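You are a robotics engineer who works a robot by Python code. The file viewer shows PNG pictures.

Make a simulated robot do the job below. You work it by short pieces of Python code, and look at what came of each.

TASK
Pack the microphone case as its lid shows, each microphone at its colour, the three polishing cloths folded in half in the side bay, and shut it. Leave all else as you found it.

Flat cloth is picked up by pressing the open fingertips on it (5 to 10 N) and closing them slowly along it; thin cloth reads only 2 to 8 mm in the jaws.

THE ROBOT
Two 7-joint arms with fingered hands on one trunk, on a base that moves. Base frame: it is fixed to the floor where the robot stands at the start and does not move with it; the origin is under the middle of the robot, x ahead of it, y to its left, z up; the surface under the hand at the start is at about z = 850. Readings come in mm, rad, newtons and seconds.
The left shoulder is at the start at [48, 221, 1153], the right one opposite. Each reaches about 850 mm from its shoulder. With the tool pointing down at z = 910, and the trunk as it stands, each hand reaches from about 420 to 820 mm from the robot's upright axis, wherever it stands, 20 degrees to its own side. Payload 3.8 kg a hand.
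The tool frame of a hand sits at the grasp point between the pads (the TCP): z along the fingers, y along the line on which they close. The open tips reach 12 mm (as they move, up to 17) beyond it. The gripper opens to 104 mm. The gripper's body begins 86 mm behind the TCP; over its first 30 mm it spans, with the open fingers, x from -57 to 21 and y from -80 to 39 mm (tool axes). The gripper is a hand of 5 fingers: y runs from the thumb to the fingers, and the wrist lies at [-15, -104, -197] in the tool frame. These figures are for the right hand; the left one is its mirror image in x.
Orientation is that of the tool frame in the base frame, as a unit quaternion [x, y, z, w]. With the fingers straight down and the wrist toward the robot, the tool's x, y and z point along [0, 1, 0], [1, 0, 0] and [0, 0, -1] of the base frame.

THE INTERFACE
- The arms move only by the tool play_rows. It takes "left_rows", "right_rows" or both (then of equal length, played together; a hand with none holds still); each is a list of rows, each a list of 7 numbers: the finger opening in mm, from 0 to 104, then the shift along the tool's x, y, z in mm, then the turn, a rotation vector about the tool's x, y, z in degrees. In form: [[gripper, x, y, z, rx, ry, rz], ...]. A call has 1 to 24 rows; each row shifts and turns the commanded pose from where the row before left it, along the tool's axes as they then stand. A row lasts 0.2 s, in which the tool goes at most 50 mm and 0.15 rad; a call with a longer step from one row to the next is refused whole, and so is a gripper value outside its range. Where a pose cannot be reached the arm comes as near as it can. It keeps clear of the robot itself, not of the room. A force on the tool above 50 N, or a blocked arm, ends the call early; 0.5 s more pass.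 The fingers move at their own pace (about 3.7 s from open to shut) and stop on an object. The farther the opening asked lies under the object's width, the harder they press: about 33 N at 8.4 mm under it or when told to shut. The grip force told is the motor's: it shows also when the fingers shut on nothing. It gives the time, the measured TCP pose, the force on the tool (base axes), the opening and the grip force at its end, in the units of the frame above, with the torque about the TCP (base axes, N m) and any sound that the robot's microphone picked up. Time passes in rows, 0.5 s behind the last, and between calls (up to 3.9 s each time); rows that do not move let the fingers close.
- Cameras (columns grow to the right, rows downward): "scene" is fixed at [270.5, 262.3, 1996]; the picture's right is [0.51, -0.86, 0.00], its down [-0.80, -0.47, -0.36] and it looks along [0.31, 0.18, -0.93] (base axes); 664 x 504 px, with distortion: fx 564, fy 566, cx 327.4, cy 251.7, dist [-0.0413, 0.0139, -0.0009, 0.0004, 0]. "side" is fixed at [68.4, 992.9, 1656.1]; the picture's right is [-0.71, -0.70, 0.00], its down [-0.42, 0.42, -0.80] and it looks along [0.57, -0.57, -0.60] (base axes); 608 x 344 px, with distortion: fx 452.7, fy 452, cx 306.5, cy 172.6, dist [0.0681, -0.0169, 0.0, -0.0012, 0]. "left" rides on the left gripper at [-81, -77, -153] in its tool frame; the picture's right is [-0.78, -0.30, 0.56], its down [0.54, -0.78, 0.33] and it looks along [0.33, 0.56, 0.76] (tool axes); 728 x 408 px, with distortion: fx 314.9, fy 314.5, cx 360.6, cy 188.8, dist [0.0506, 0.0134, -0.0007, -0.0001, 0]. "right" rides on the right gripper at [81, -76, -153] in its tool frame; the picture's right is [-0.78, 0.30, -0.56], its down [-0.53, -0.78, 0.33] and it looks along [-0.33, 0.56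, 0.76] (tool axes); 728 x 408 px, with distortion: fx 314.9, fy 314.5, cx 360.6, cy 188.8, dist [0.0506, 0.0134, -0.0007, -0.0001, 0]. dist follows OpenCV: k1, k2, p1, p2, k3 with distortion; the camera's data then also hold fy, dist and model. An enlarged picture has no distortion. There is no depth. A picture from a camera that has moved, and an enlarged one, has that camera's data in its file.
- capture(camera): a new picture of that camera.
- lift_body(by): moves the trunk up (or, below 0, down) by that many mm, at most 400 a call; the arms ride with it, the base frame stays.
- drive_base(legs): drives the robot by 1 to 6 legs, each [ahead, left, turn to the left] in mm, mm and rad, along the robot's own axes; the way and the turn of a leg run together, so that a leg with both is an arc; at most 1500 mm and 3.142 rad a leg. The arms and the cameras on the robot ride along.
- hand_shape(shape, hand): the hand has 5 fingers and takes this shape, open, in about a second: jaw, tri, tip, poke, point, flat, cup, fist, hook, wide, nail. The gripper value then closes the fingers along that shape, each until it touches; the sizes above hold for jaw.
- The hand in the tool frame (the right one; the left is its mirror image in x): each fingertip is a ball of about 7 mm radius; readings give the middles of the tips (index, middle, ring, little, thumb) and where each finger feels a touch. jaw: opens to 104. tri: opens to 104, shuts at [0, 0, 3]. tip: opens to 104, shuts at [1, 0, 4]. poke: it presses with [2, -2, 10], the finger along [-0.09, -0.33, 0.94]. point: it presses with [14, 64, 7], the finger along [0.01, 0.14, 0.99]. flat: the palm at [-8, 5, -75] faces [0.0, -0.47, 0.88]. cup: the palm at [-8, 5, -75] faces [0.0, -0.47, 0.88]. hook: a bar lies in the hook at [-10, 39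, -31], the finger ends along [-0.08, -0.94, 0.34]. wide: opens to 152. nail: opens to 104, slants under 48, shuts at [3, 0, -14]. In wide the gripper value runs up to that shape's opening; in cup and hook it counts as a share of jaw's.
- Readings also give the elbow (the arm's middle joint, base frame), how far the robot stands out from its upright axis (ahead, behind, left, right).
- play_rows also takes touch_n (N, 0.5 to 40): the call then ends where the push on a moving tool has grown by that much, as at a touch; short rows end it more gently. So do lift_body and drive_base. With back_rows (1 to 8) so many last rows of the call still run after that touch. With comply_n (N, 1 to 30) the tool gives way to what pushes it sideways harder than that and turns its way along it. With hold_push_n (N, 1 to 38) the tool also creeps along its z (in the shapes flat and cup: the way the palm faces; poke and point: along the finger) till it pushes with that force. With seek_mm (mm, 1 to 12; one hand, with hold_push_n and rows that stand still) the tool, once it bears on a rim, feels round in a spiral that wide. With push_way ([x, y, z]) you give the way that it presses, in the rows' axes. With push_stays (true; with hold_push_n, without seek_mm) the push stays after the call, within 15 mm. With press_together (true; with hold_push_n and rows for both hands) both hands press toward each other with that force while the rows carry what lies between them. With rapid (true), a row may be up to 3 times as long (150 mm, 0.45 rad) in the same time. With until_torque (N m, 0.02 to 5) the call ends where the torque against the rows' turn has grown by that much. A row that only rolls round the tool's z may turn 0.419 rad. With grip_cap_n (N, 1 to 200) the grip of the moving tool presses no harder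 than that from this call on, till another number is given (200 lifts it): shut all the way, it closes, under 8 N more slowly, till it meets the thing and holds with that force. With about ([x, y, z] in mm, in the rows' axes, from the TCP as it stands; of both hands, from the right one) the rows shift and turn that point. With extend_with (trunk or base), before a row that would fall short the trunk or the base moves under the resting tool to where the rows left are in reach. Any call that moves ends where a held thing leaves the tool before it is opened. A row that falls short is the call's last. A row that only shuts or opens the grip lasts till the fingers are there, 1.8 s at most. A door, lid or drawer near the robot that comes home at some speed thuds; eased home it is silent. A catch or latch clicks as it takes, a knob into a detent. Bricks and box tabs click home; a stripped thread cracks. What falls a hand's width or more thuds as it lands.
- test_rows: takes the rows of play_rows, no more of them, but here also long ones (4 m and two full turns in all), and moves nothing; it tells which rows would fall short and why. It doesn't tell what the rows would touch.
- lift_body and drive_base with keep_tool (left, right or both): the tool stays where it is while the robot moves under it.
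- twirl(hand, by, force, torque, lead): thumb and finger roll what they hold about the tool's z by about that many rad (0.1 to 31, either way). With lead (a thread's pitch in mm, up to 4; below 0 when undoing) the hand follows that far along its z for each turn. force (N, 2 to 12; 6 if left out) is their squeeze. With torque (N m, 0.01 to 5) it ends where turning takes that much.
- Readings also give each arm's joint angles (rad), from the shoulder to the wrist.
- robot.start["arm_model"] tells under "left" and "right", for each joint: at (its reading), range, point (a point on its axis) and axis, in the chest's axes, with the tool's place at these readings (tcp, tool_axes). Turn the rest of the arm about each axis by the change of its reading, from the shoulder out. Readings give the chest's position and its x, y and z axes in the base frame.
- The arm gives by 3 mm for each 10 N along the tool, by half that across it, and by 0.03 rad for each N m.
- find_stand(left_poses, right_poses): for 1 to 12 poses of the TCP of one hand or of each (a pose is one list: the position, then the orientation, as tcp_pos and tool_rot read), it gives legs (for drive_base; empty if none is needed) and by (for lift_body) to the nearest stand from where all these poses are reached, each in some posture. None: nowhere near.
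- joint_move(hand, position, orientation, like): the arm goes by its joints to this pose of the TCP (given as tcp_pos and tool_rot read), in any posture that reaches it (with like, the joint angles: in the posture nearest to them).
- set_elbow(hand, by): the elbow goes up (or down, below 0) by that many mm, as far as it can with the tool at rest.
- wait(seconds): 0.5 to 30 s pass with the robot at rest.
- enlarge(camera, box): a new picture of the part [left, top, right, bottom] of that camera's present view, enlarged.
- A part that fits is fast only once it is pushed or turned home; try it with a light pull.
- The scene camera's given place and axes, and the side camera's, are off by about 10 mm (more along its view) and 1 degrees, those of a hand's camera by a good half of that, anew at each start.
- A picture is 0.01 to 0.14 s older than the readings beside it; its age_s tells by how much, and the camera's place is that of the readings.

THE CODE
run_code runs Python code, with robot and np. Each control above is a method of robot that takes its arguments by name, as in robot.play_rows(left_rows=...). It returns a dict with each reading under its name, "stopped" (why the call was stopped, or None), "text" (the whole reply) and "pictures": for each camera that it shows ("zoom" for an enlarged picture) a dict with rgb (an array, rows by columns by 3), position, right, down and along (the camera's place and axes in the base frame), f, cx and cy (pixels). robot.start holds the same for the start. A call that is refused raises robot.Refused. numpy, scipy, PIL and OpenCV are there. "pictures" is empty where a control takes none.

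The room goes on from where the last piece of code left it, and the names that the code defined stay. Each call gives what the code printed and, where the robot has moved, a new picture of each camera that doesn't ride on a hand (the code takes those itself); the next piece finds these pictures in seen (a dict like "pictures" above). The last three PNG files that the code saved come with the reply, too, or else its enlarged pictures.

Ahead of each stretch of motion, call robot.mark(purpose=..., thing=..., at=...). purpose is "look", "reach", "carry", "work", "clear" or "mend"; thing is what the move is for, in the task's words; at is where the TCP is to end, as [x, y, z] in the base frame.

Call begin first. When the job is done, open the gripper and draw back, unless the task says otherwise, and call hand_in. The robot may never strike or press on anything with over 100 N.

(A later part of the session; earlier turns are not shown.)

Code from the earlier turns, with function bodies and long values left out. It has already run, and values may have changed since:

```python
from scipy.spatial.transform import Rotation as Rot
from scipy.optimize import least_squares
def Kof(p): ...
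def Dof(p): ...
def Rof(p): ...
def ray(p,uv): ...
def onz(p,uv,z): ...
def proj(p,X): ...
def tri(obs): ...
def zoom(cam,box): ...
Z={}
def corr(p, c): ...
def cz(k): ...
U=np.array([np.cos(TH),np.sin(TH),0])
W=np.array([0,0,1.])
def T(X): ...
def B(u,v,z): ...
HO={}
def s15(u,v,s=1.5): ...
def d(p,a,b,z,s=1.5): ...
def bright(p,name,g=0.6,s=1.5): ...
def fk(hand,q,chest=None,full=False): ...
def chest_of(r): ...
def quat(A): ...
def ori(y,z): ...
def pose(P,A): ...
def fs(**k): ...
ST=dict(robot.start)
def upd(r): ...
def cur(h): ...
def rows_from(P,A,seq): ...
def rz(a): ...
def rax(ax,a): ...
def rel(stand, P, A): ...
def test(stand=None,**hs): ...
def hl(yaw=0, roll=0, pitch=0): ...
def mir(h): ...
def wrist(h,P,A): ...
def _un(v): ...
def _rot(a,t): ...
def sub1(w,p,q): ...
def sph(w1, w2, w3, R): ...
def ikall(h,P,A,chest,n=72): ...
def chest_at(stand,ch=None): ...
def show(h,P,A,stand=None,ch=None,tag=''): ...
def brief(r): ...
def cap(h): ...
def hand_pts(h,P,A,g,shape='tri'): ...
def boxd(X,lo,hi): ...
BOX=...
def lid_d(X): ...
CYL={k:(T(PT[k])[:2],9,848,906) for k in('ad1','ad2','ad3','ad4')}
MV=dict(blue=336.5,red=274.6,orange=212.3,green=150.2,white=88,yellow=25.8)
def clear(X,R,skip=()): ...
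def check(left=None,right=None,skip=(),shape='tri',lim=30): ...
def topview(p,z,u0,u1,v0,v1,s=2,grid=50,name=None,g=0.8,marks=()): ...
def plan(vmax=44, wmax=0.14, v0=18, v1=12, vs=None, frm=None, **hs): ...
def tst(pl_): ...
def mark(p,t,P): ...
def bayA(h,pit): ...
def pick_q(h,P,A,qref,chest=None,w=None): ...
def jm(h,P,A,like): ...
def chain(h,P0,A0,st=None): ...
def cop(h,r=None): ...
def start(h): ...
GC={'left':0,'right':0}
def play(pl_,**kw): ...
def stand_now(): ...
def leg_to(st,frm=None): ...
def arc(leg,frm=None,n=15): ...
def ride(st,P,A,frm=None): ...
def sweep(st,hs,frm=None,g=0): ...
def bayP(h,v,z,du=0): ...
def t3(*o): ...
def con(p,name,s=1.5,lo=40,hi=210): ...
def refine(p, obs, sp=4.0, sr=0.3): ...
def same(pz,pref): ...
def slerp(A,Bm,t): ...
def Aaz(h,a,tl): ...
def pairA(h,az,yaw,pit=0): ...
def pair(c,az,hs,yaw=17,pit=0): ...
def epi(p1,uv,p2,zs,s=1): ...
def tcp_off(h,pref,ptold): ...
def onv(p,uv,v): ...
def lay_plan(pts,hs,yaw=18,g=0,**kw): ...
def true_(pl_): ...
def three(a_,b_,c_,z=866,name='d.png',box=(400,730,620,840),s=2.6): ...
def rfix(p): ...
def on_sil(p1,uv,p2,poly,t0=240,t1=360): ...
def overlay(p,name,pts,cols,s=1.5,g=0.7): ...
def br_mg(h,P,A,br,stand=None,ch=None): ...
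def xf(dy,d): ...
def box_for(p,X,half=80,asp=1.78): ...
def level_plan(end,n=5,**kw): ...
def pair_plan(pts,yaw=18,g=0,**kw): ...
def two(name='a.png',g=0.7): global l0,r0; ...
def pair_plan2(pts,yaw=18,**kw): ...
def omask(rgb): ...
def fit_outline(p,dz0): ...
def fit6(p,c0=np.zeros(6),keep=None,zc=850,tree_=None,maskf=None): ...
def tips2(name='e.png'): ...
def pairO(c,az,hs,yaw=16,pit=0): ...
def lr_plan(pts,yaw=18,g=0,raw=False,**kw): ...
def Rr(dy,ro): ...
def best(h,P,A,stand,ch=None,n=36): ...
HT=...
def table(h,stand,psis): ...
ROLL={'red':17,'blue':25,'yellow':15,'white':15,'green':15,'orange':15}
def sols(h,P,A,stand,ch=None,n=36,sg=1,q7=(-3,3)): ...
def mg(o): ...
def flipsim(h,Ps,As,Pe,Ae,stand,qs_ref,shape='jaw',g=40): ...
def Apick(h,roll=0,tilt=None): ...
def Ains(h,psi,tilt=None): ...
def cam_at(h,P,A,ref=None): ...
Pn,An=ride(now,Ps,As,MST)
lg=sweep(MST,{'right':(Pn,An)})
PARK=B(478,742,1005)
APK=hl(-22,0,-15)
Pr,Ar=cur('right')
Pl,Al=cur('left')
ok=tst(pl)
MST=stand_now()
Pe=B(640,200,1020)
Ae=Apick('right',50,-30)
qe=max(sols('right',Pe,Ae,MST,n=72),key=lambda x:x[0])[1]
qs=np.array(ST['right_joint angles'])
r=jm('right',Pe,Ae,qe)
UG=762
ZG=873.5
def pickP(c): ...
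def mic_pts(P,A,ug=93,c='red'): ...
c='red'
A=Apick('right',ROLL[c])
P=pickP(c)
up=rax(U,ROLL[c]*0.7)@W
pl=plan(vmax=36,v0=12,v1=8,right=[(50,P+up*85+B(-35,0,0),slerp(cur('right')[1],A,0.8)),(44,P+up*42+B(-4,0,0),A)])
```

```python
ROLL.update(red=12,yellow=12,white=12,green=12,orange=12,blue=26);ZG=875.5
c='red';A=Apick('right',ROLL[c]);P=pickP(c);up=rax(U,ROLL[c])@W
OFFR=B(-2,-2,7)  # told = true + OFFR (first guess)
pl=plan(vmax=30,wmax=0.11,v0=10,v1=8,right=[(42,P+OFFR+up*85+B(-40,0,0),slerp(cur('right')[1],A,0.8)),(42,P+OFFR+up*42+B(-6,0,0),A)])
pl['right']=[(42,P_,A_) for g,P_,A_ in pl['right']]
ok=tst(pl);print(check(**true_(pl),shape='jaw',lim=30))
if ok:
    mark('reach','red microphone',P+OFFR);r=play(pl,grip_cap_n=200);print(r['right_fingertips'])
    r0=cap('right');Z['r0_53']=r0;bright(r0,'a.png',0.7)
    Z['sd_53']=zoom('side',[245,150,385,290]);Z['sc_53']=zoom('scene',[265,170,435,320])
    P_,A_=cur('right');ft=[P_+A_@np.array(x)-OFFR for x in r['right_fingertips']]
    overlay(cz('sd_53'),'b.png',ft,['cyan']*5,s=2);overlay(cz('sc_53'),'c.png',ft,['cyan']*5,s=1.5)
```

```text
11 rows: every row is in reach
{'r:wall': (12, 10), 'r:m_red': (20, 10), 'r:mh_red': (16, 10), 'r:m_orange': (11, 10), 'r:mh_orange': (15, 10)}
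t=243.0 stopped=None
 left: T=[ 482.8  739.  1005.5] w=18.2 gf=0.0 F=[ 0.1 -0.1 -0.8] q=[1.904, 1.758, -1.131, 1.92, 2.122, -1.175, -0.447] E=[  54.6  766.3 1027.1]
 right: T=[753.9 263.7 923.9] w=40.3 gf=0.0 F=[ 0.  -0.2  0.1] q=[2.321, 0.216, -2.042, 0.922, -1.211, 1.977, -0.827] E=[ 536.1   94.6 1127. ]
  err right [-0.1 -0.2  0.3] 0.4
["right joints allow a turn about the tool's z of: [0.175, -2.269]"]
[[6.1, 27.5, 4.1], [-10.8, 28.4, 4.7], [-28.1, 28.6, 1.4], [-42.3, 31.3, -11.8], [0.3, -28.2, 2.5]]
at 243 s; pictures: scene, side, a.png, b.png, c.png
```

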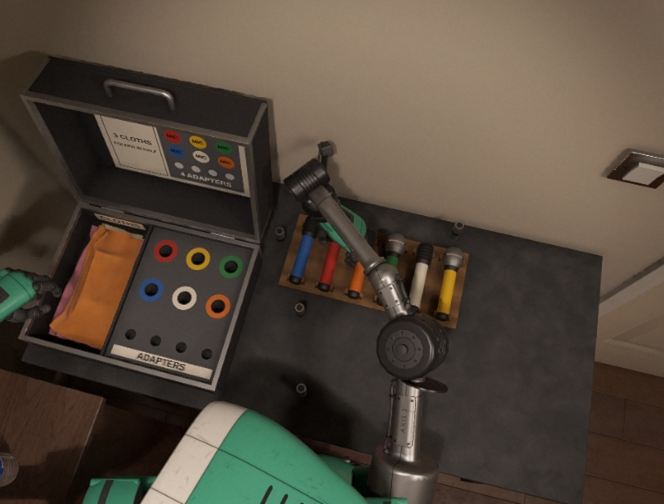

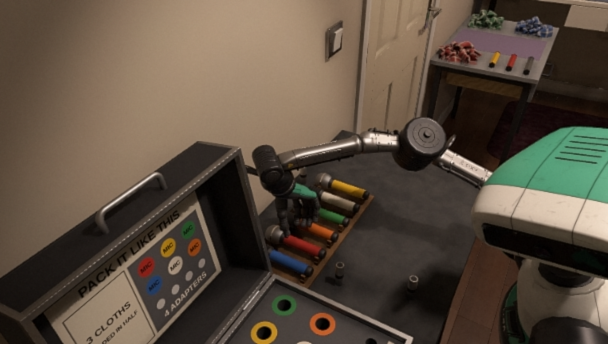

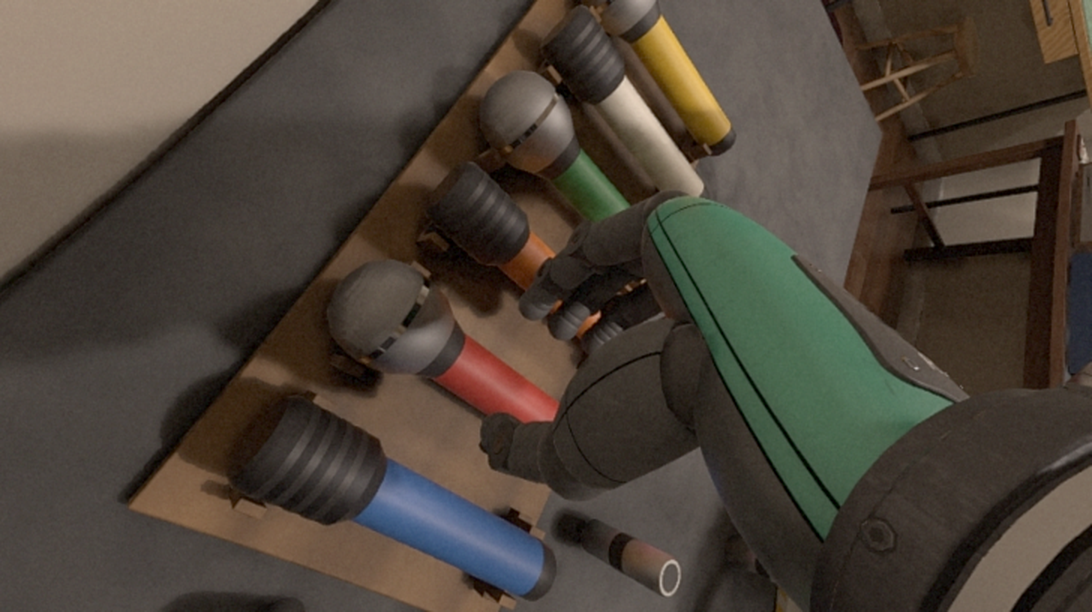

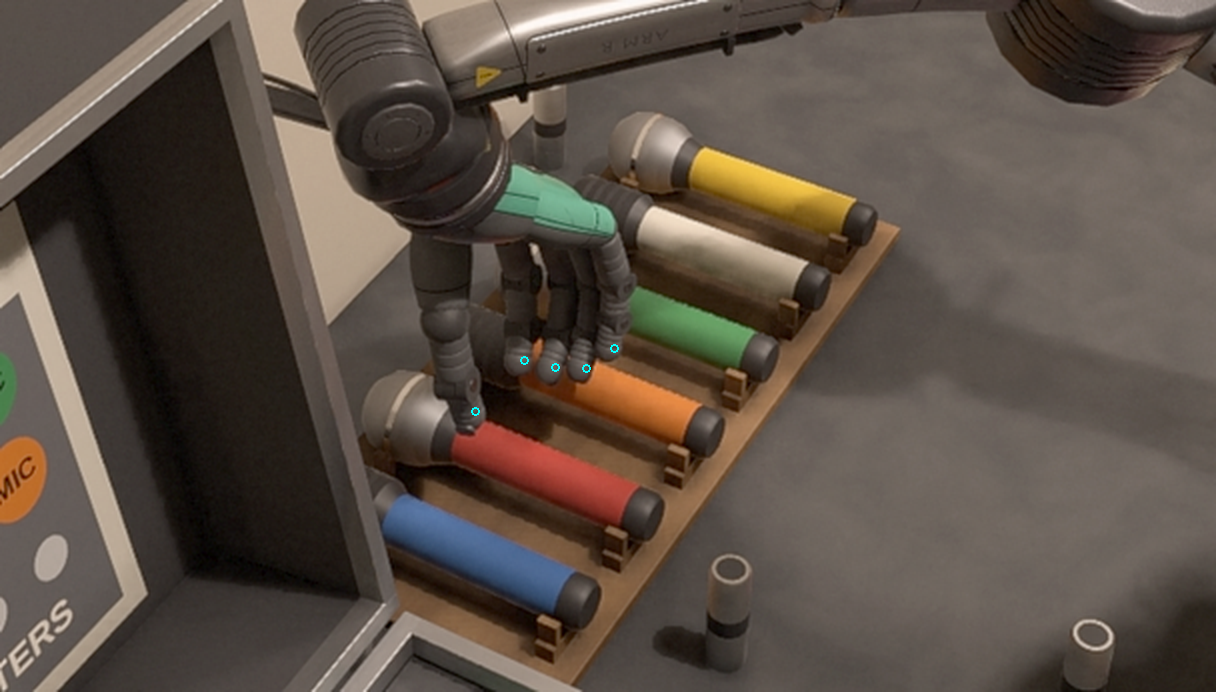

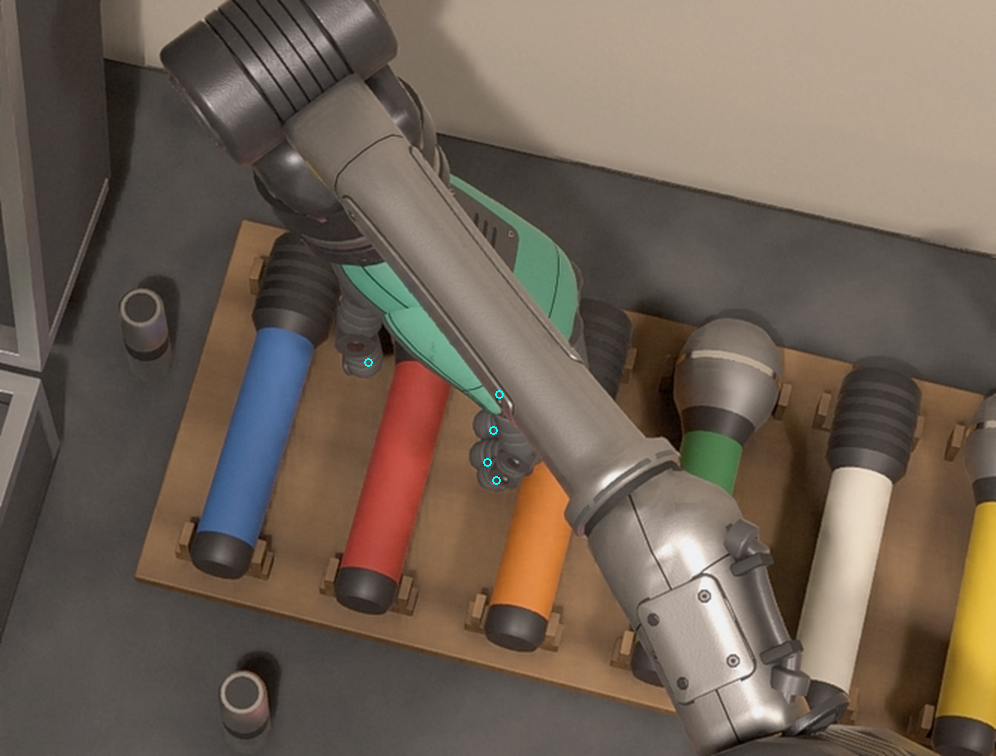

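```python
OFFR=B(-4,-3.5,7)
mark('reach','red microphone',P+OFFR)
pl=plan(vmax=16,v0=9,v1=5,right=[(40,P+OFFR,A)]);ok=tst(pl)
if ok:
    r=play(pl)
    if not r['stopped'] and np.linalg.norm(r['right_wrist_force'])<3:
        r=robot.play_rows(right_rows=[[0,0,0,0,0,0,0]]*2);GC['right']=0;brief(r);print(r['right_fingertips'],r.get('right_touch'))
    r0=cap('right');bright(zoom('right',[200,130,520,390]),'a.png',0.7)
    Z['sd_54']=zoom('side',[255,185,355,285]);bright(Z['sd_54'],'b.png',0.7,2)
```

```text
4 rows: every row is in reach
t=244.3 stopped=None
 left: T=[ 482.7  739.4 1005.3] w=18.2 gf=0.2 F=[-0.  -0.1 -0.5] q=[1.904, 1.758, -1.131, 1.92, 2.122, -1.175, -0.447] E=[  54.6  766.3 1027.1]
 right: T=[758.1 271.5 882.7] w=38.8 gf=0.2 F=[0.1 1.9 1.1] q=[2.257, 0.209, -2.051, 0.939, -1.236, 1.909, -0.789] E=[ 542.4   98.  1109.2]
  err right [0.1 0.4 0.2] 0.2
["right joints allow a turn about the tool's z of: [0.349, -2.269]"]
t=246.1 stopped=None
 left: T=[ 482.8  738.7 1005.7] w=18.2 gf=0.1 F=[ 0.1 -0.1 -0.5] q=[1.904, 1.758, -1.131, 1.92, 2.122, -1.175, -0.447] E=[  54.6  766.3 1027.1]
 right: T=[758.2 270.3 882.4] w=13.7 gf=33.3 F=[-0.5 -1.2 -0.1] q=[2.255, 0.213, -2.051, 0.939, -1.234, 1.908, -0.794] E=[ 542.7   96.8 1109.1]
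[[13.8, 12.5, 4.0], [-10.6, 14.9, 3.4], [-26.7, 15.4, 1.4], [-43.0, 11.9, -12.0], [1.8, -16.9, 2.9]] [[13.3, 10.9, 0.8], [-11.4, 10.7, 3.0], [-27.1, 11.4, 0.7], None, [2.1, -13.1, 1.3]]
at 246 s; pictures: scene, side, a.png, b.png
```

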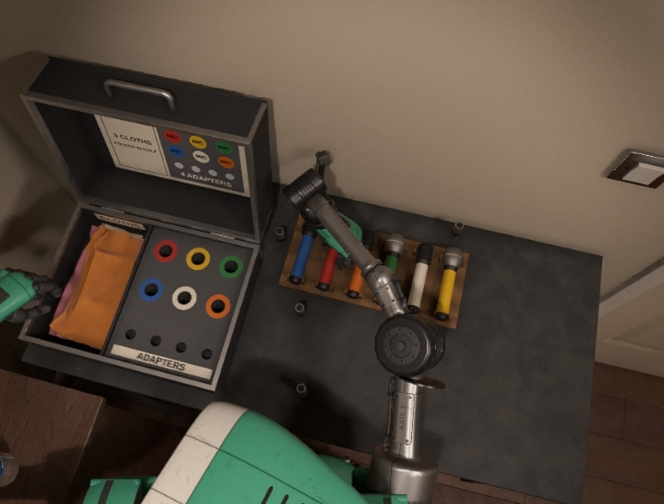

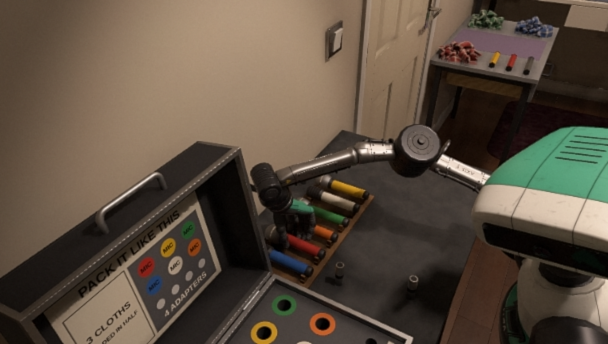

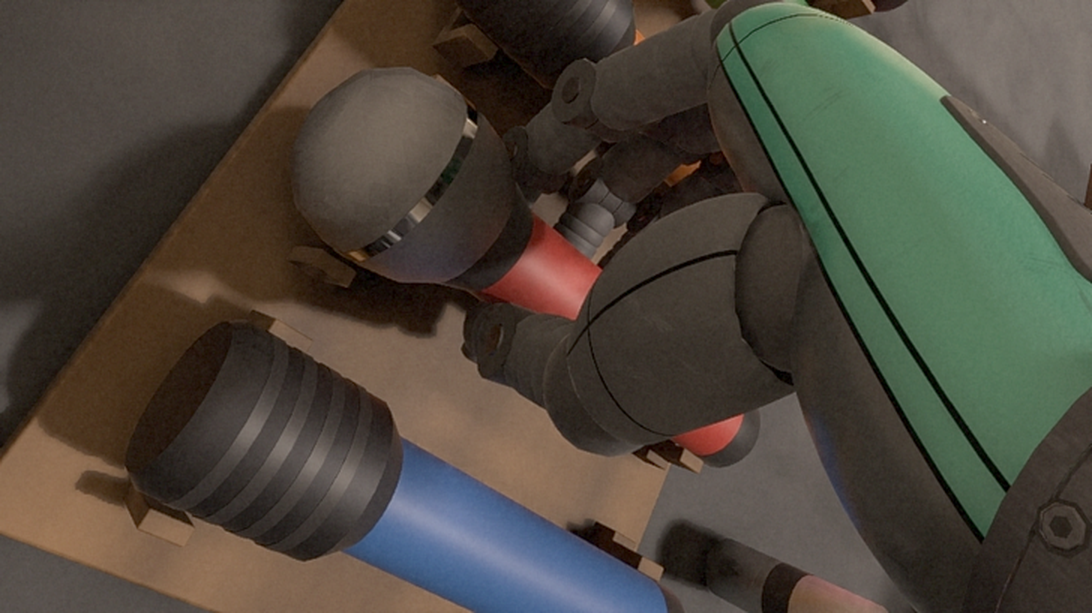

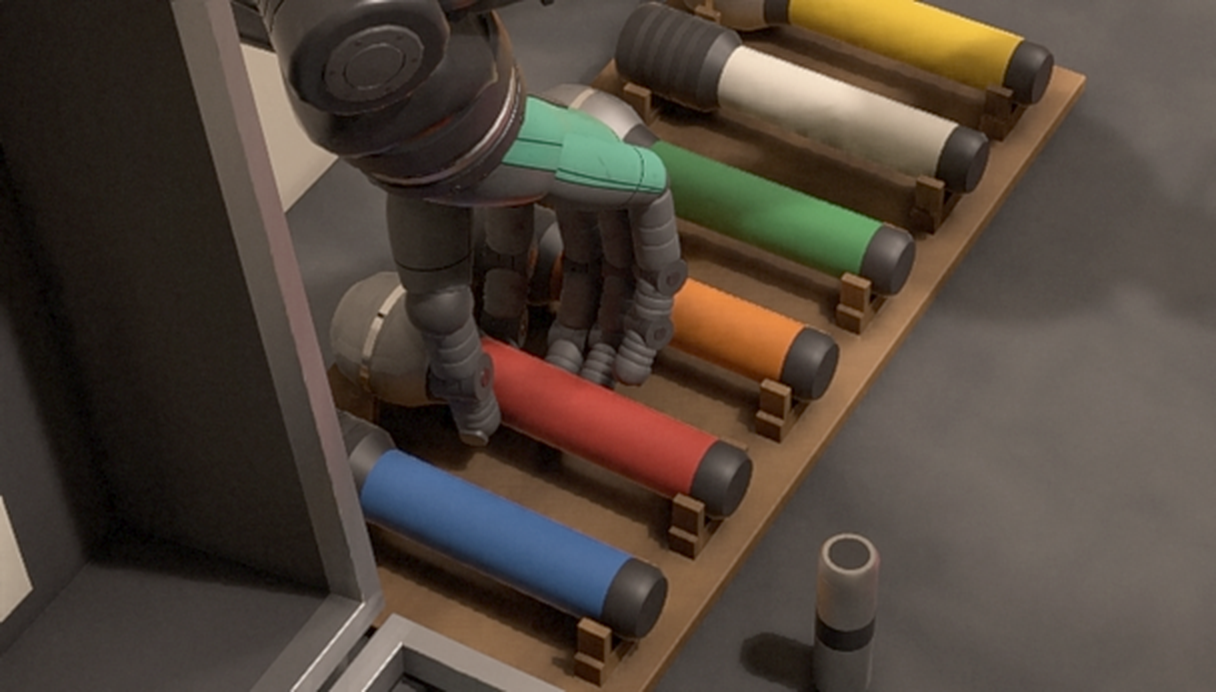

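```python
AT=Apick('right',0).T@U   # mic axis in tool frame
def mic_clear(sq,ug=92,skip=()):
    best={}
    for i,(g,P_,A_) in enumerate(sq):
        a=A_@AT;s=np.r_[np.linspace(-ug+12,10,7),45];R_=np.r_[[12.7]*7,23]
        for k,v_ in clear(P_-OFFR+np.outer(s,a),R_,skip).items():
            if v_<best.get(k,(25,))[0]: best[k]=(round(float(v_)),i)
    return best
def trueR(pl_): return {'right':[(g,P_-OFFR,A_) for g,P_,A_ in pl_['right']]}
def carry_plan(c,psi,hov=1019,dz=0):
    P_,A_=cur('right');Ai=Ains('right',psi);up=rax(U,ROLL[c])@W;hu,hv=HT[c];pv=MV[c]
    v1=max(pv,min(pv+60,285));
    wp=[(0,P_+up*32+B(-6,0,0),A_),(0,B(700,pv*0.6+v1*0.4,985)+OFFR,slerp(A_,Ai,0.3)),(0,B((690+hu)/2-35,(v1+hv)/2-60,1042)+OFFR,slerp(A_,Ai,0.8)),(0,B(hu-4,hv-45,1038)+OFFR,Ai),(0,B(hu,hv,hov)+OFFR,Ai)]
    return plan(vmax=36,wmax=0.13,v0=7,v1=7,right=wp,vs=[20,36,36,30,16])
for k in('m_red','mh_red'): BOX.pop(k,None)
for psi in(50,60,68):
    pl=carry_plan('red',psi);tst({'right':pl['right']+[(0,pl['right'][-1][1]-W*42,pl['right'][-1][2])]})
print(check(right=trueR(pl)['right'],left=[start('left')]*len(pl['right']),shape='jaw',lim=40),mic_clear(pl['right']))
```

```text
23 rows: every row is in reach
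24 rows: every row is in reach
24 rows: every row is in reach
{'r:wall': (6, 0), 'r:table': (25, 0), 'r:m_blue': (37, 0), 'r:mh_blue': (34, 0), 'r:m_orange': (20, 0), 'r:mh_orange': (14, 0), 'r:tray': (20, 0), 'r:lid': (24, 0)} {'table': (16, 0), 'mh_blue': (25, 0), 'mh_orange': (17, 1), 'tray': (11, 0), 'rimR': (23, 15), 'foam': (11, 22)}
at 246 s; pictures: scene, side
```

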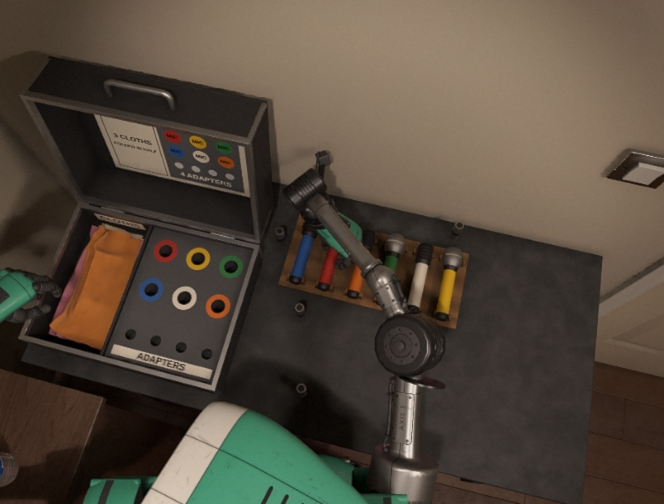

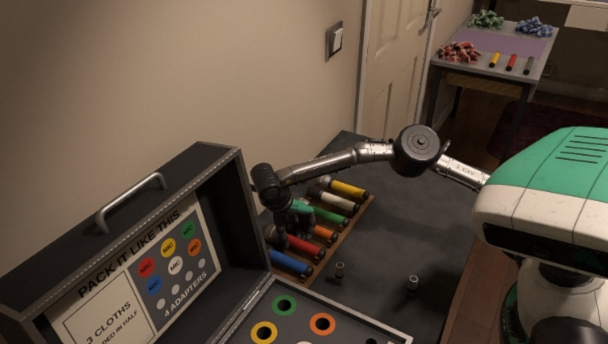

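```python
pl=carry_plan('red',58,hov=1021);print(len(pl['right']))
mark('carry','red microphone',B(*HT['red'],977)+OFFR)
r=play({'right':pl['right'][:4]});Fz=r['right_wrist_force'][2];print(r['right_fingertips'])
if not r['stopped'] and -6<Fz<-0.3:
    r=play({'right':pl['right'][4:]});print(r['right_fingertips'],r.get('right_touch'))
two()
Z['l0_55']=zoom('left',[340,0,560,170]);Z['sc_55']=zoom('scene',[110,190,230,300])
bright(Z['l0_55'],'b.png',0.7);bright(Z['sc_55'],'c.png',0.7)
```

```text
22
t=247.3 stopped=None
 left: T=[ 482.9  738.8 1005.5] w=18.2 gf=0.1 F=[ 0.2 -0.2 -0.5] q=[1.906, 1.758, -1.127, 1.918, 2.124, -1.178, -0.445] E=[  55.7  765.9 1026. ]
 right: T=[732.5 266.6 951.9] w=10.3 gf=33.2 F=[ 0.2 -0.2 -2.5] q=[2.456, 0.346, -2.012, 1.227, -1.218, 1.888, -0.682] E=[ 523.1   52.4 1156.9]
  err right [-1.   0.6 -0.4] 0.6
["right joints allow a turn about the tool's z of: [0.698, -2.269]"]
[[6.0, 7.4, 1.1], [-10.5, 1.6, -1.3], [-26.2, 8.3, -1.2], [-43.0, 11.9, -12.0], [4.8, -1.3, -2.0]]
t=251.5 stopped=None
 left: T=[ 482.8  739.  1005.4] w=18.2 gf=0.0 F=[ 0.2  0.  -0.5] q=[1.904, 1.758, -1.129, 1.92, 2.122, -1.176, -0.447] E=[  54.5  766.  1026. ]
 right: T=[ 654.3  602.7 1029.1] w=6.1 gf=33.0 F=[-0.3 -0.6 -3. ] q=[2.337, -0.07, -1.855, 1.623, -2.594, 1.408, 0.202] E=[ 509.9  175.7 1134.1]
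  err right [0.3 0.5 1.1] 0.5
["right joints allow a turn about the tool's z of: [4.538, -0.873]"]
[[6.1, 4.7, 1.8], [-10.4, -0.3, -0.5], [-27.0, 6.0, -0.8], [-42.3, 15.6, -13.5], [0.9, -3.9, -0.7]] [[9.8, 15.4, -23.4], [-9.7, 10.9, -14.7], [-27.9, 7.3, -8.0], [-42.9, 11.3, -13.0], [1.1, -9.5, -19.7]]
at 252 s; pictures: scene, side, a.png, b.png, c.png
```

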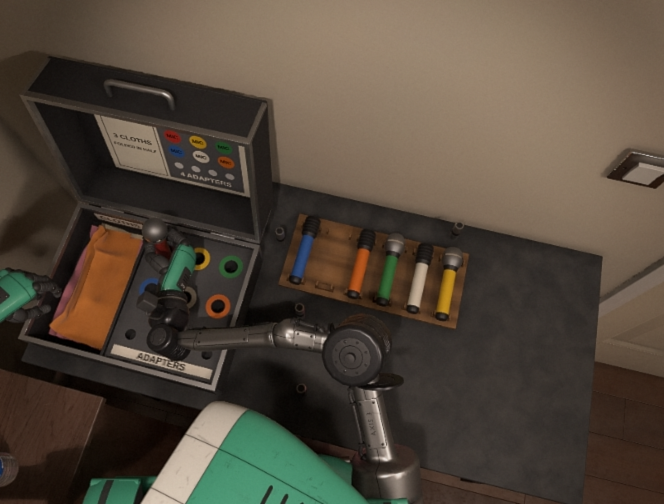

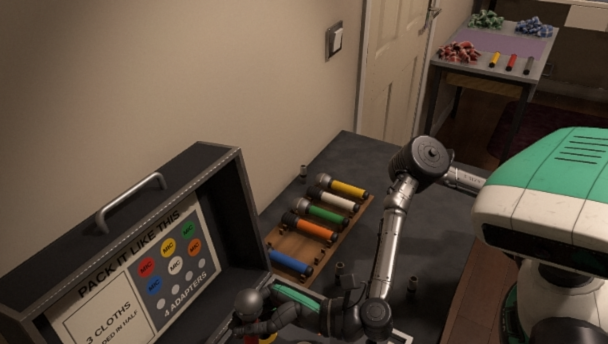

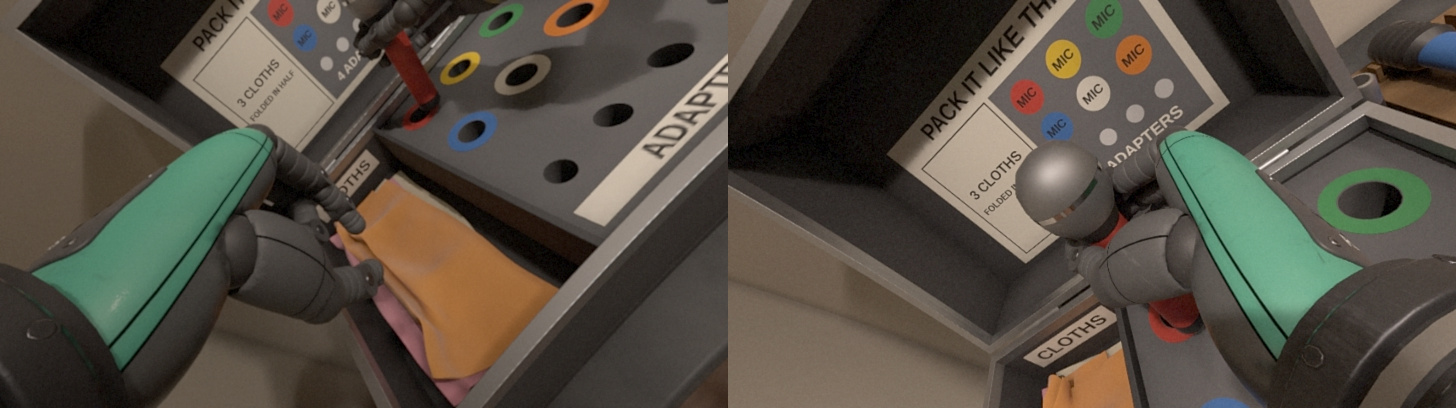

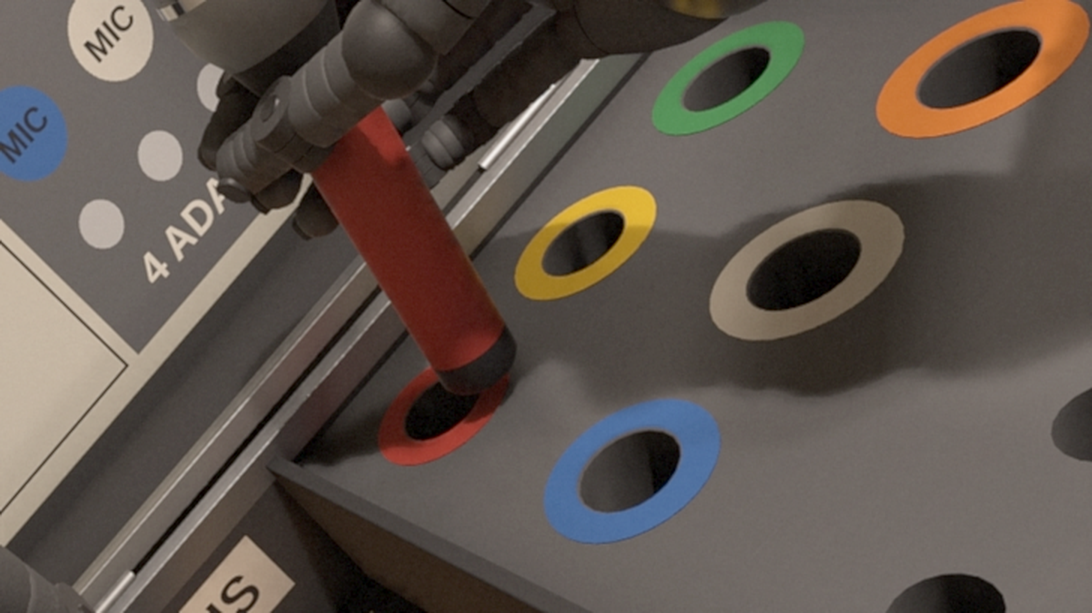

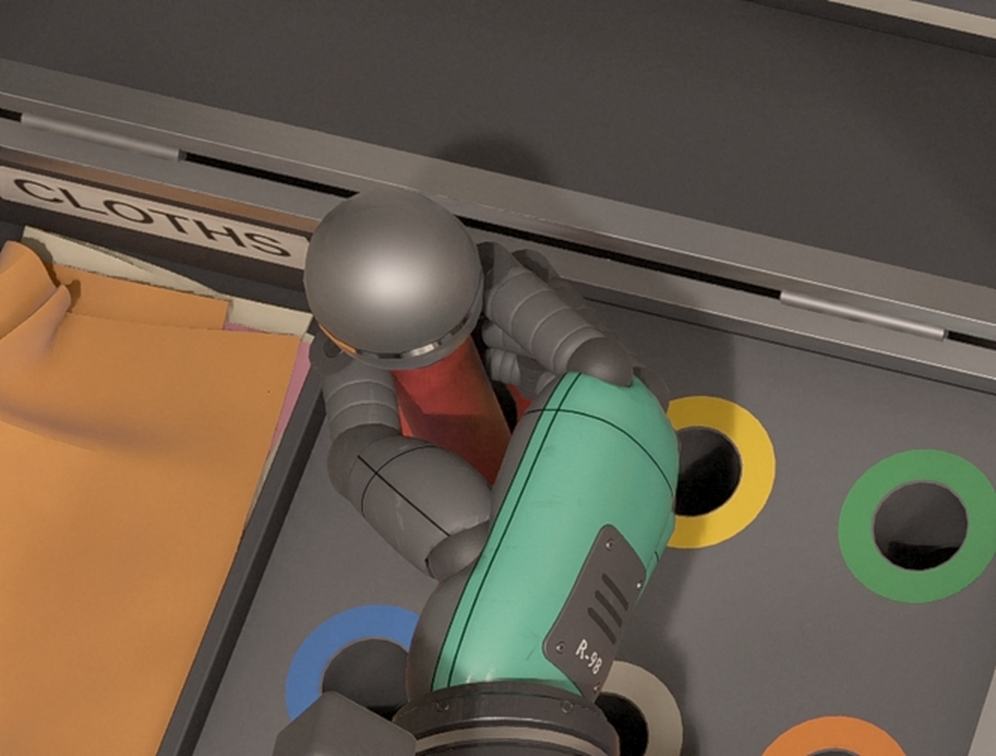

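```python
Z['r0_55']=zoom('right',[250,120,520,360]);bright(Z['r0_55'],'a.png',0.6)
Z['sd_55']=zoom('side',[205,264,325,344]);bright(Z['sd_55'],'b.png',0.6,2)
Z['l0_56']=zoom('left',[350,0,480,140]);bright(Z['l0_56'],'c.png',0.6)
obs=[(HO[c],s15(*q)) for c,q in(('red',(444,412)),('yellow',(585,243)),('green',(728,78)),('blue',(631,471)),('white',(805,268)),('orange',(980,66)))]
LP=refine(cz('l0_55'),obs)
```

```text
shift [ 1.7  3.7 -1.7] [ 0.2 -0.3  0.5] res 2.2
at 252 s; pictures: a.png, b.png, c.png
```

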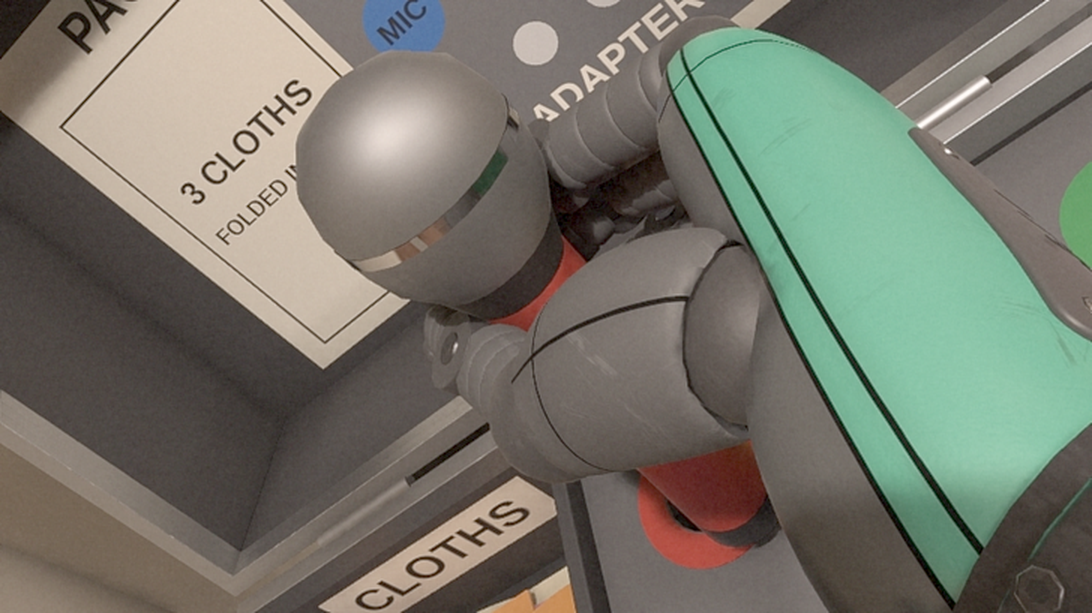

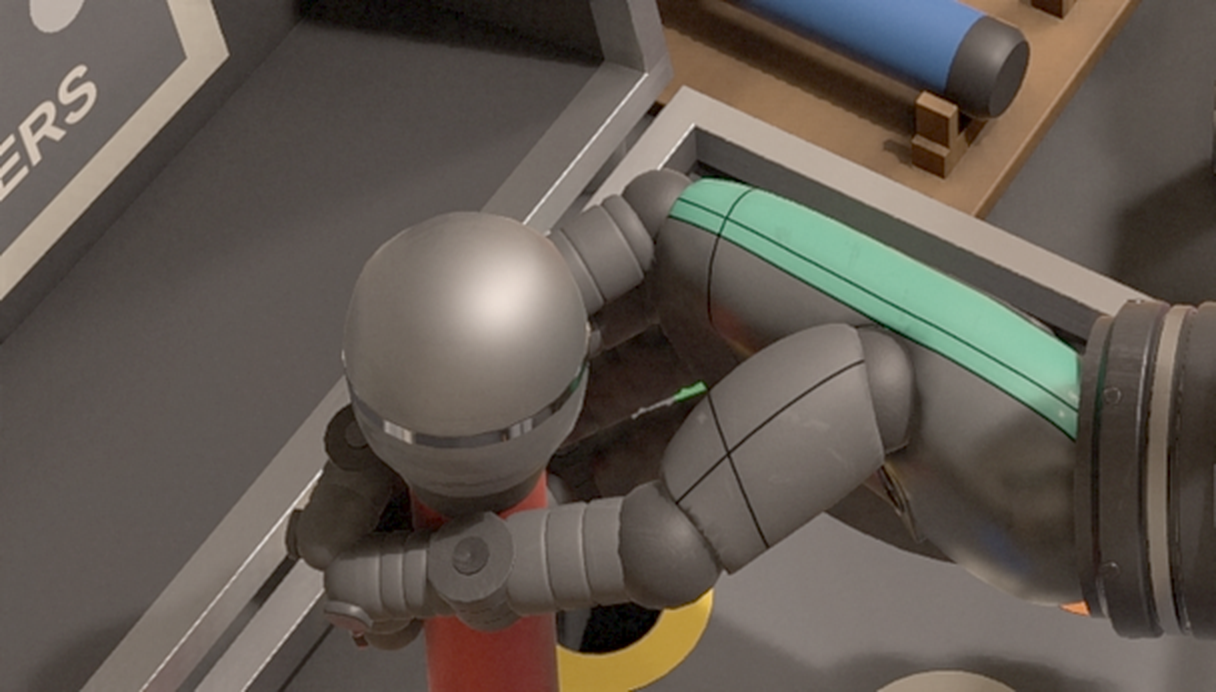

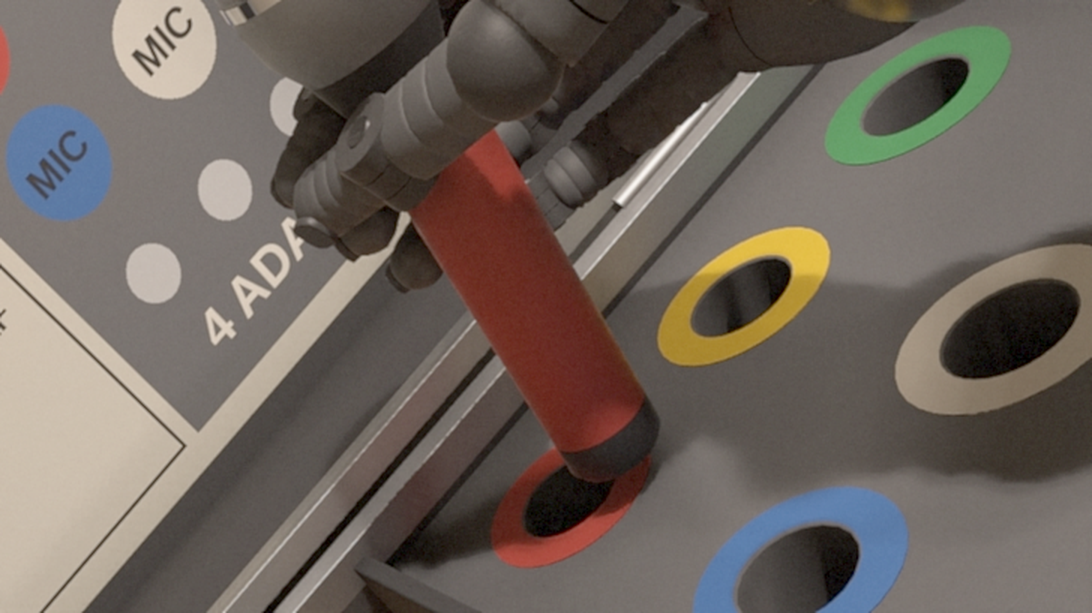

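```python
def fit_mic(edges,centres,C0,L=137.5,r_=12.5,ends=()):
    E=[ray(p,uv) for p,uv in edges];Cc=[ray(p,uv) for p,uv in centres];En=[(ray(p,uv),s) for p,uv,s in ends]
    def f(x):
        C=x[:3];a=B(x[3],x[4],1);a/=np.linalg.norm(a);o=[]
        for p0,d in E: n=np.cross(d,a);n/=np.linalg.norm(n);o.append(abs((C-p0)@n)-r_)
        for p0,d in Cc: o+=list(np.cross(C-p0,d))
        for (p0,d),s in En: o+=list(0.5*np.cross(C-(L-s)*a-p0,d))
        return np.r_[o,(C-C0)*0.01]
    s=least_squares(f,np.r_[C0,0,0]);C=s.x[:3];a=B(s.x[3],s.x[4],1);a/=np.linalg.norm(a)
    print('head',T(C),'tail',T(C-L*a),'tilt',np.round(np.degrees(s.x[3:]),1),'res',np.round(s.fun[:-3],1));return C,a
L2=same(Z['l0_56'],LP);SD=cz('sd_55');S=cz('sc_55')
print((proj(S,[HO['yellow'],HO['green']])+.5)*1.5,(proj(SD,[HO['yellow']])+.5)*2)
C,a=fit_mic([(L2,s15(*q)) for q in((413,214),(562,452),(497,133),(645,397))]+[(SD,s15(*q,2)) for q in((411,492),(429,690),(546,475),(558,690))]+[(S,s15(*q)) for q in((470,338),(510,440))],[(S,s15(394.5,277.5)),(SD,s15(467,335,2))],B(648,588,1066))
P_,A_=cur('right');print('in hand: axis',np.round(A_.T@a,3),'tail',np.round(A_.T@(C-137.5*a-(P_-OFFR)),1),'head',np.round(A_.T@(C-(P_-OFFR)),1))
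print((proj(L2,[C-137.5*a,C-124*a])+.5)*1.5)
```

```text
[[694.1 472.2]
 [921.3 526.2]] [600.7 597.2]
head [ 646.8  580.9 1062.1] tail [640.4 594.9 925.5] tilt [ 2.7 -5.8] res [-0.8 -0.9 -0.3 -0.5  0.3  0.1 -0.1 -0.4 -0.4 -0.2 -0.4  0.6  0.2 -0.  -0.5  0.2]
in hand: axis [ 1.   0.1 -0.2] tail [-98.5  -8.6  -3.7] head [ 35.2   3.2 -33.5]
[[619.4 453.5]
 [594.8 412.1]]
at 252 s; pictures: none, as the robot has not moved
```

```python
def align_rot(a,b=W):
    k=np.cross(a,b);return Rot.from_rotvec(k/np.linalg.norm(k)*np.arctan2(np.linalg.norm(k),a@b)).as_matrix()
def ins_poses(c,tail,a):
    P_,A_=cur('right');tt=A_.T@(tail-P_);An=align_rot(a)@A_
    return (lambda z:B(*HT[c],z)-An@tt),An
fz,An=ins_poses('red',C-137.5*a,a);print(T(An[:,2]),T(fz(872)))
for z in(880,874,868): print(z,check(right=[(0,fz(z)-OFFR,An)],shape='jaw',lim=25))
pl=plan(vmax=12,wmax=0.06,v0=7,v1=4,right=[(0,fz(926)*0.7+cur('right')[0]*0.3+W*1,slerp(cur('right')[1],An,0.8)),(0,fz(921),An)])
ok=tst({'right':pl['right']+[(0,fz(872),An)]})
if ok:
    mark('carry','red microphone',fz(872));r=play(pl)
    Z['l0_57']=zoom('left',[350,0,480,140]);L2=same(Z['l0_57'],LP)
    overlay(L2,'c.png',[B(*HT['red'],921),B(*HT['red'],1000),HO['red']],['cyan']*3,g=0.6)
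```

```text
[ 0.5  0.8 -0.2] [667.1 624.  974.8]
880 {'r:foam': (15, 0), 'r:rimN': (24, 0)}
874 {'r:foam': (9, 0), 'r:rimN': (19, 0), 'r:rimF': (24, 0)}
868 {'r:foam': (3, 0), 'r:rimN': (15, 0), 'r:rimF': (22, 0), 'r:div': (24, 0)}
5 rows: every row is in reach
t=252.8 stopped=None
 left: T=[ 483.   739.  1005.4] w=18.2 gf=0.1 F=[-0.1 -0.3 -0.5] q=[1.906, 1.758, -1.127, 1.918, 2.122, -1.178, -0.445] E=[  55.5  765.8 1025.9]
 right: T=[ 667.1  623.3 1024. ] w=5.3 gf=33.1 F=[-0.8 -0.3 -2.6] q=[2.234, -0.12, -1.799, 1.492, -2.677, 1.412, 0.01] E=[ 513.7  192.3 1106. ]
  err right [-0.  -0.7  0.2] 0.3
["right joints allow a turn about the tool's z of: [4.363, -0.873]"]
at 253 s; pictures: scene, side, c.png
```

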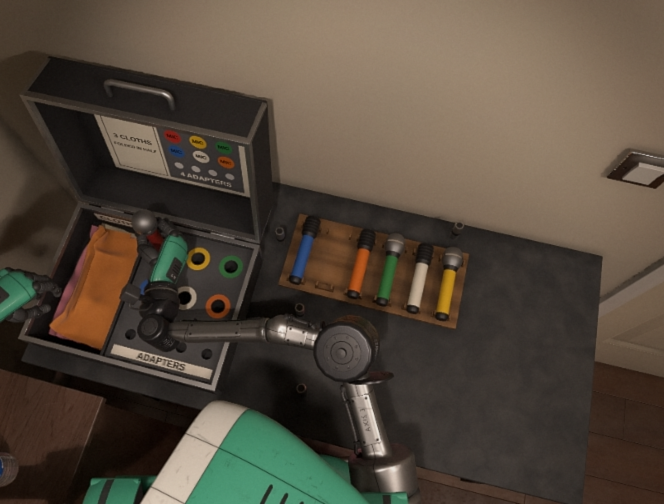

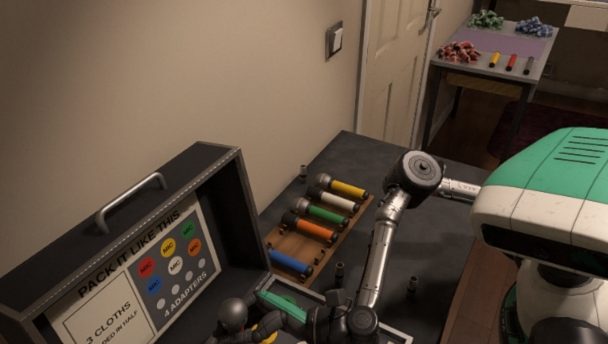

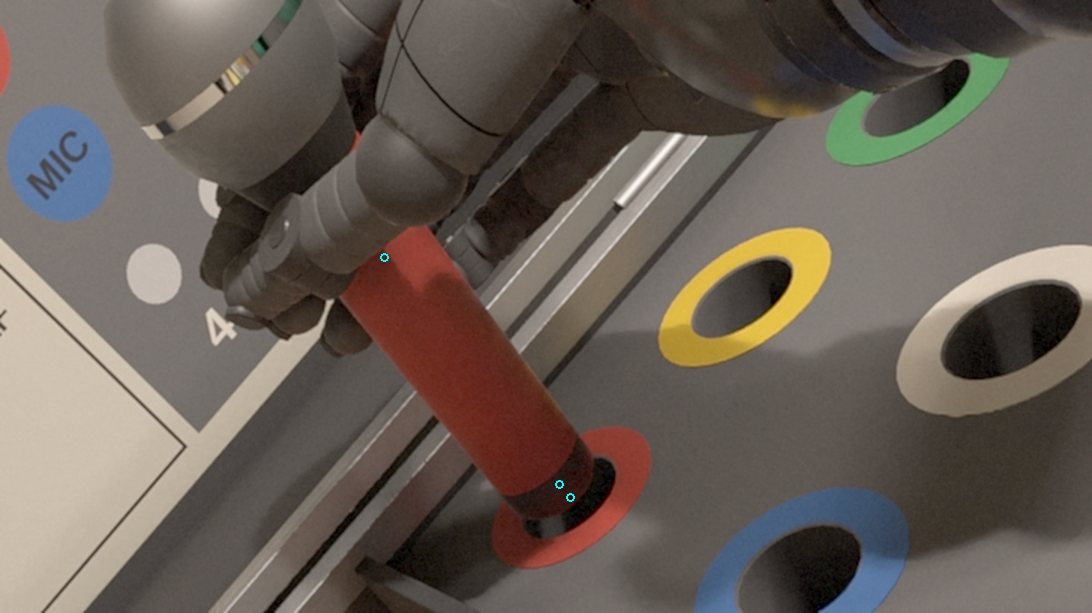

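```python
pl=plan(vmax=6,v0=4,v1=3,right=[(0,fz(872),An)]);print(len(pl['right']))
r=play(pl,touch_n=5);print(r['right_fingertips'])
Z['l0_58']=zoom('left',[350,0,480,140]);bright(Z['l0_58'],'c.png',0.6)
```

```text
9
t=255.1 stopped=None
 left: T=[ 483.2  739.  1005.3] w=18.2 gf=0.0 F=[-0.1 -0.2 -0.6] q=[1.906, 1.758, -1.126, 1.918, 2.124, -1.18, -0.445] E=[  55.5  765.8 1025.9]
 right: T=[667.5 623.5 974.6] w=5.3 gf=32.7 F=[ 0.4 -0.9 -2.3] q=[2.033, -0.112, -1.759, 1.492, -2.875, 1.461, -0.024] E=[ 527.7  193.7 1051. ]
  err right [ 0.4 -0.5 -0.2] 0.3
["right joints allow a turn about the tool's z of: [4.014, -0.698]"]
[[6.3, 5.8, 1.7], [-10.4, -0.3, -0.5], [-27.2, 4.8, -1.0], [-42.4, 14.2, -12.8], [0.9, -3.9, -0.7]]
at 255 s; pictures: scene, side, c.png
```

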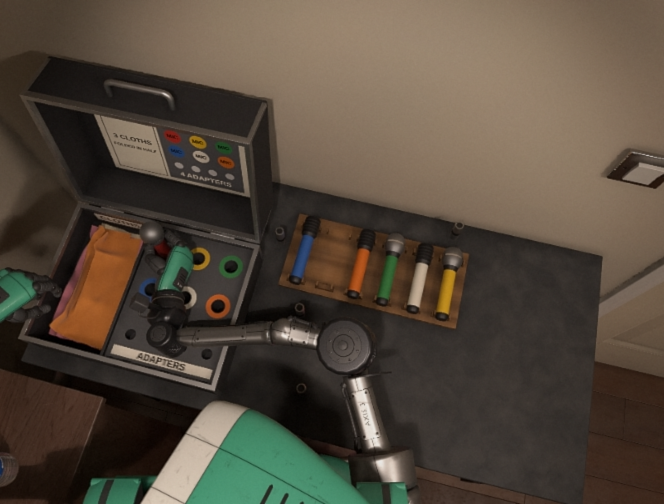

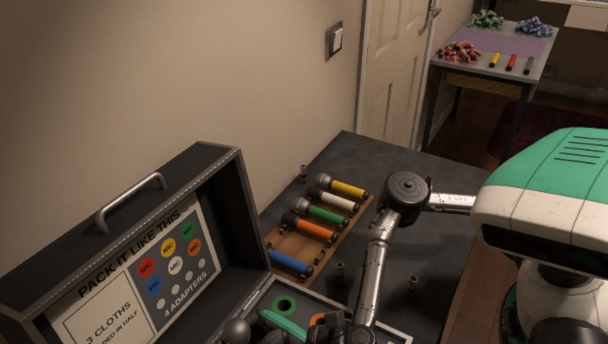

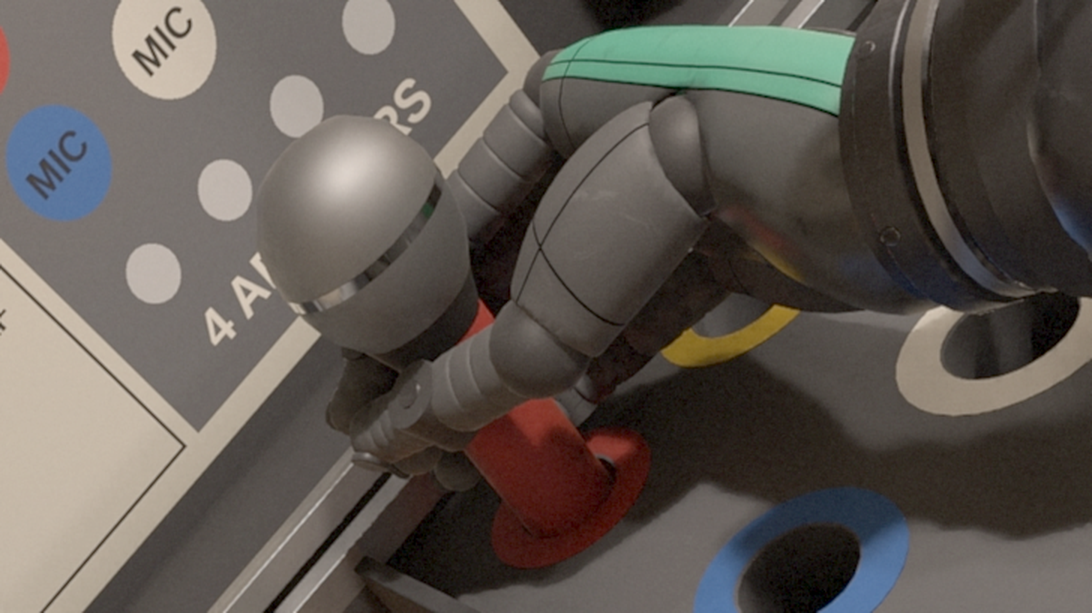

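```python
OFFR=B(-4,-3.5,8)
def pickP(c,back=2.3): return B(UG,MV[c],ZG)-Apick('right',ROLL[c])[:,2]*back
def release_plan(gop=52):
    P_,A_=cur('right');d=A_[:,2].copy();d[2]=0;d/=np.linalg.norm(d)
    return [(g,P_,A_) for g in(gop,)*7],d
def to_pick_plan(c,d,g0=52,g=42,hov=42):
    P_,A_=cur('right');A=Apick('right',ROLL[c]);P=pickP(c)+OFFR;up=rax(U,ROLL[c])@W;p0=T(P_)
    wp=[(g0,P_-d*52+W*8,A_),(g0,P_-d*85+B(10,-45,45),slerp(A_,A,0.1)),(g,B(650,(p0[1]-120+MV[c])/2-15,1025),slerp(A_,A,0.5)),(g,P+up*(hov+40)+B(-42,0,0),slerp(A_,A,0.9)),(g,P+up*hov+B(-6,0,0),A)]
    return plan(vmax=42,wmax=0.14,v0=9,v1=9,right=wp,vs=[22,42,42,36,20])
CYL['M_red']=(HT['red'],13,915,985);CYL['H_red']=(HT['red'],23,980,1021)
rel_,d=release_plan();GC['right']=52
pl=to_pick_plan('blue',d,g=38);ok=tst(pl);c_=check(right=trueR(pl)['right'],shape='jaw',lim=40);print(c_)
A=Apick('right',26);print(check(right=[(36,pickP('blue')-A[:,2]*k,A) for k in(30,15,0)],shape='jaw',lim=30,skip=('m_blue',)))
```

```text
18 rows: every row is in reach
{'r:foam': (8, 0), 'r:rimR': (17, 2), 'r:rimN': (7, 1), 'r:rimF': (12, 0), 'r:div': (33, 0), 'r:lid': (21, 0), 'r:M_red': (10, 1), 'r:H_red': (0, 1), 'r:wall': (10, 17), 'r:m_blue': (20, 17), 'r:mh_blue': (20, 17), 'r:table': (39, 17), 'r:tray': (34, 17), 'r:ad4': (35, 17)}
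{'r:wall': (-1, 0), 'r:table': (2, 2), 'r:mh_blue': (4, 2), 'r:tray': (-3, 2), 'r:lid': (12, 2), 'r:ad4': (14, 2)}
at 255 s; pictures: scene, side
```

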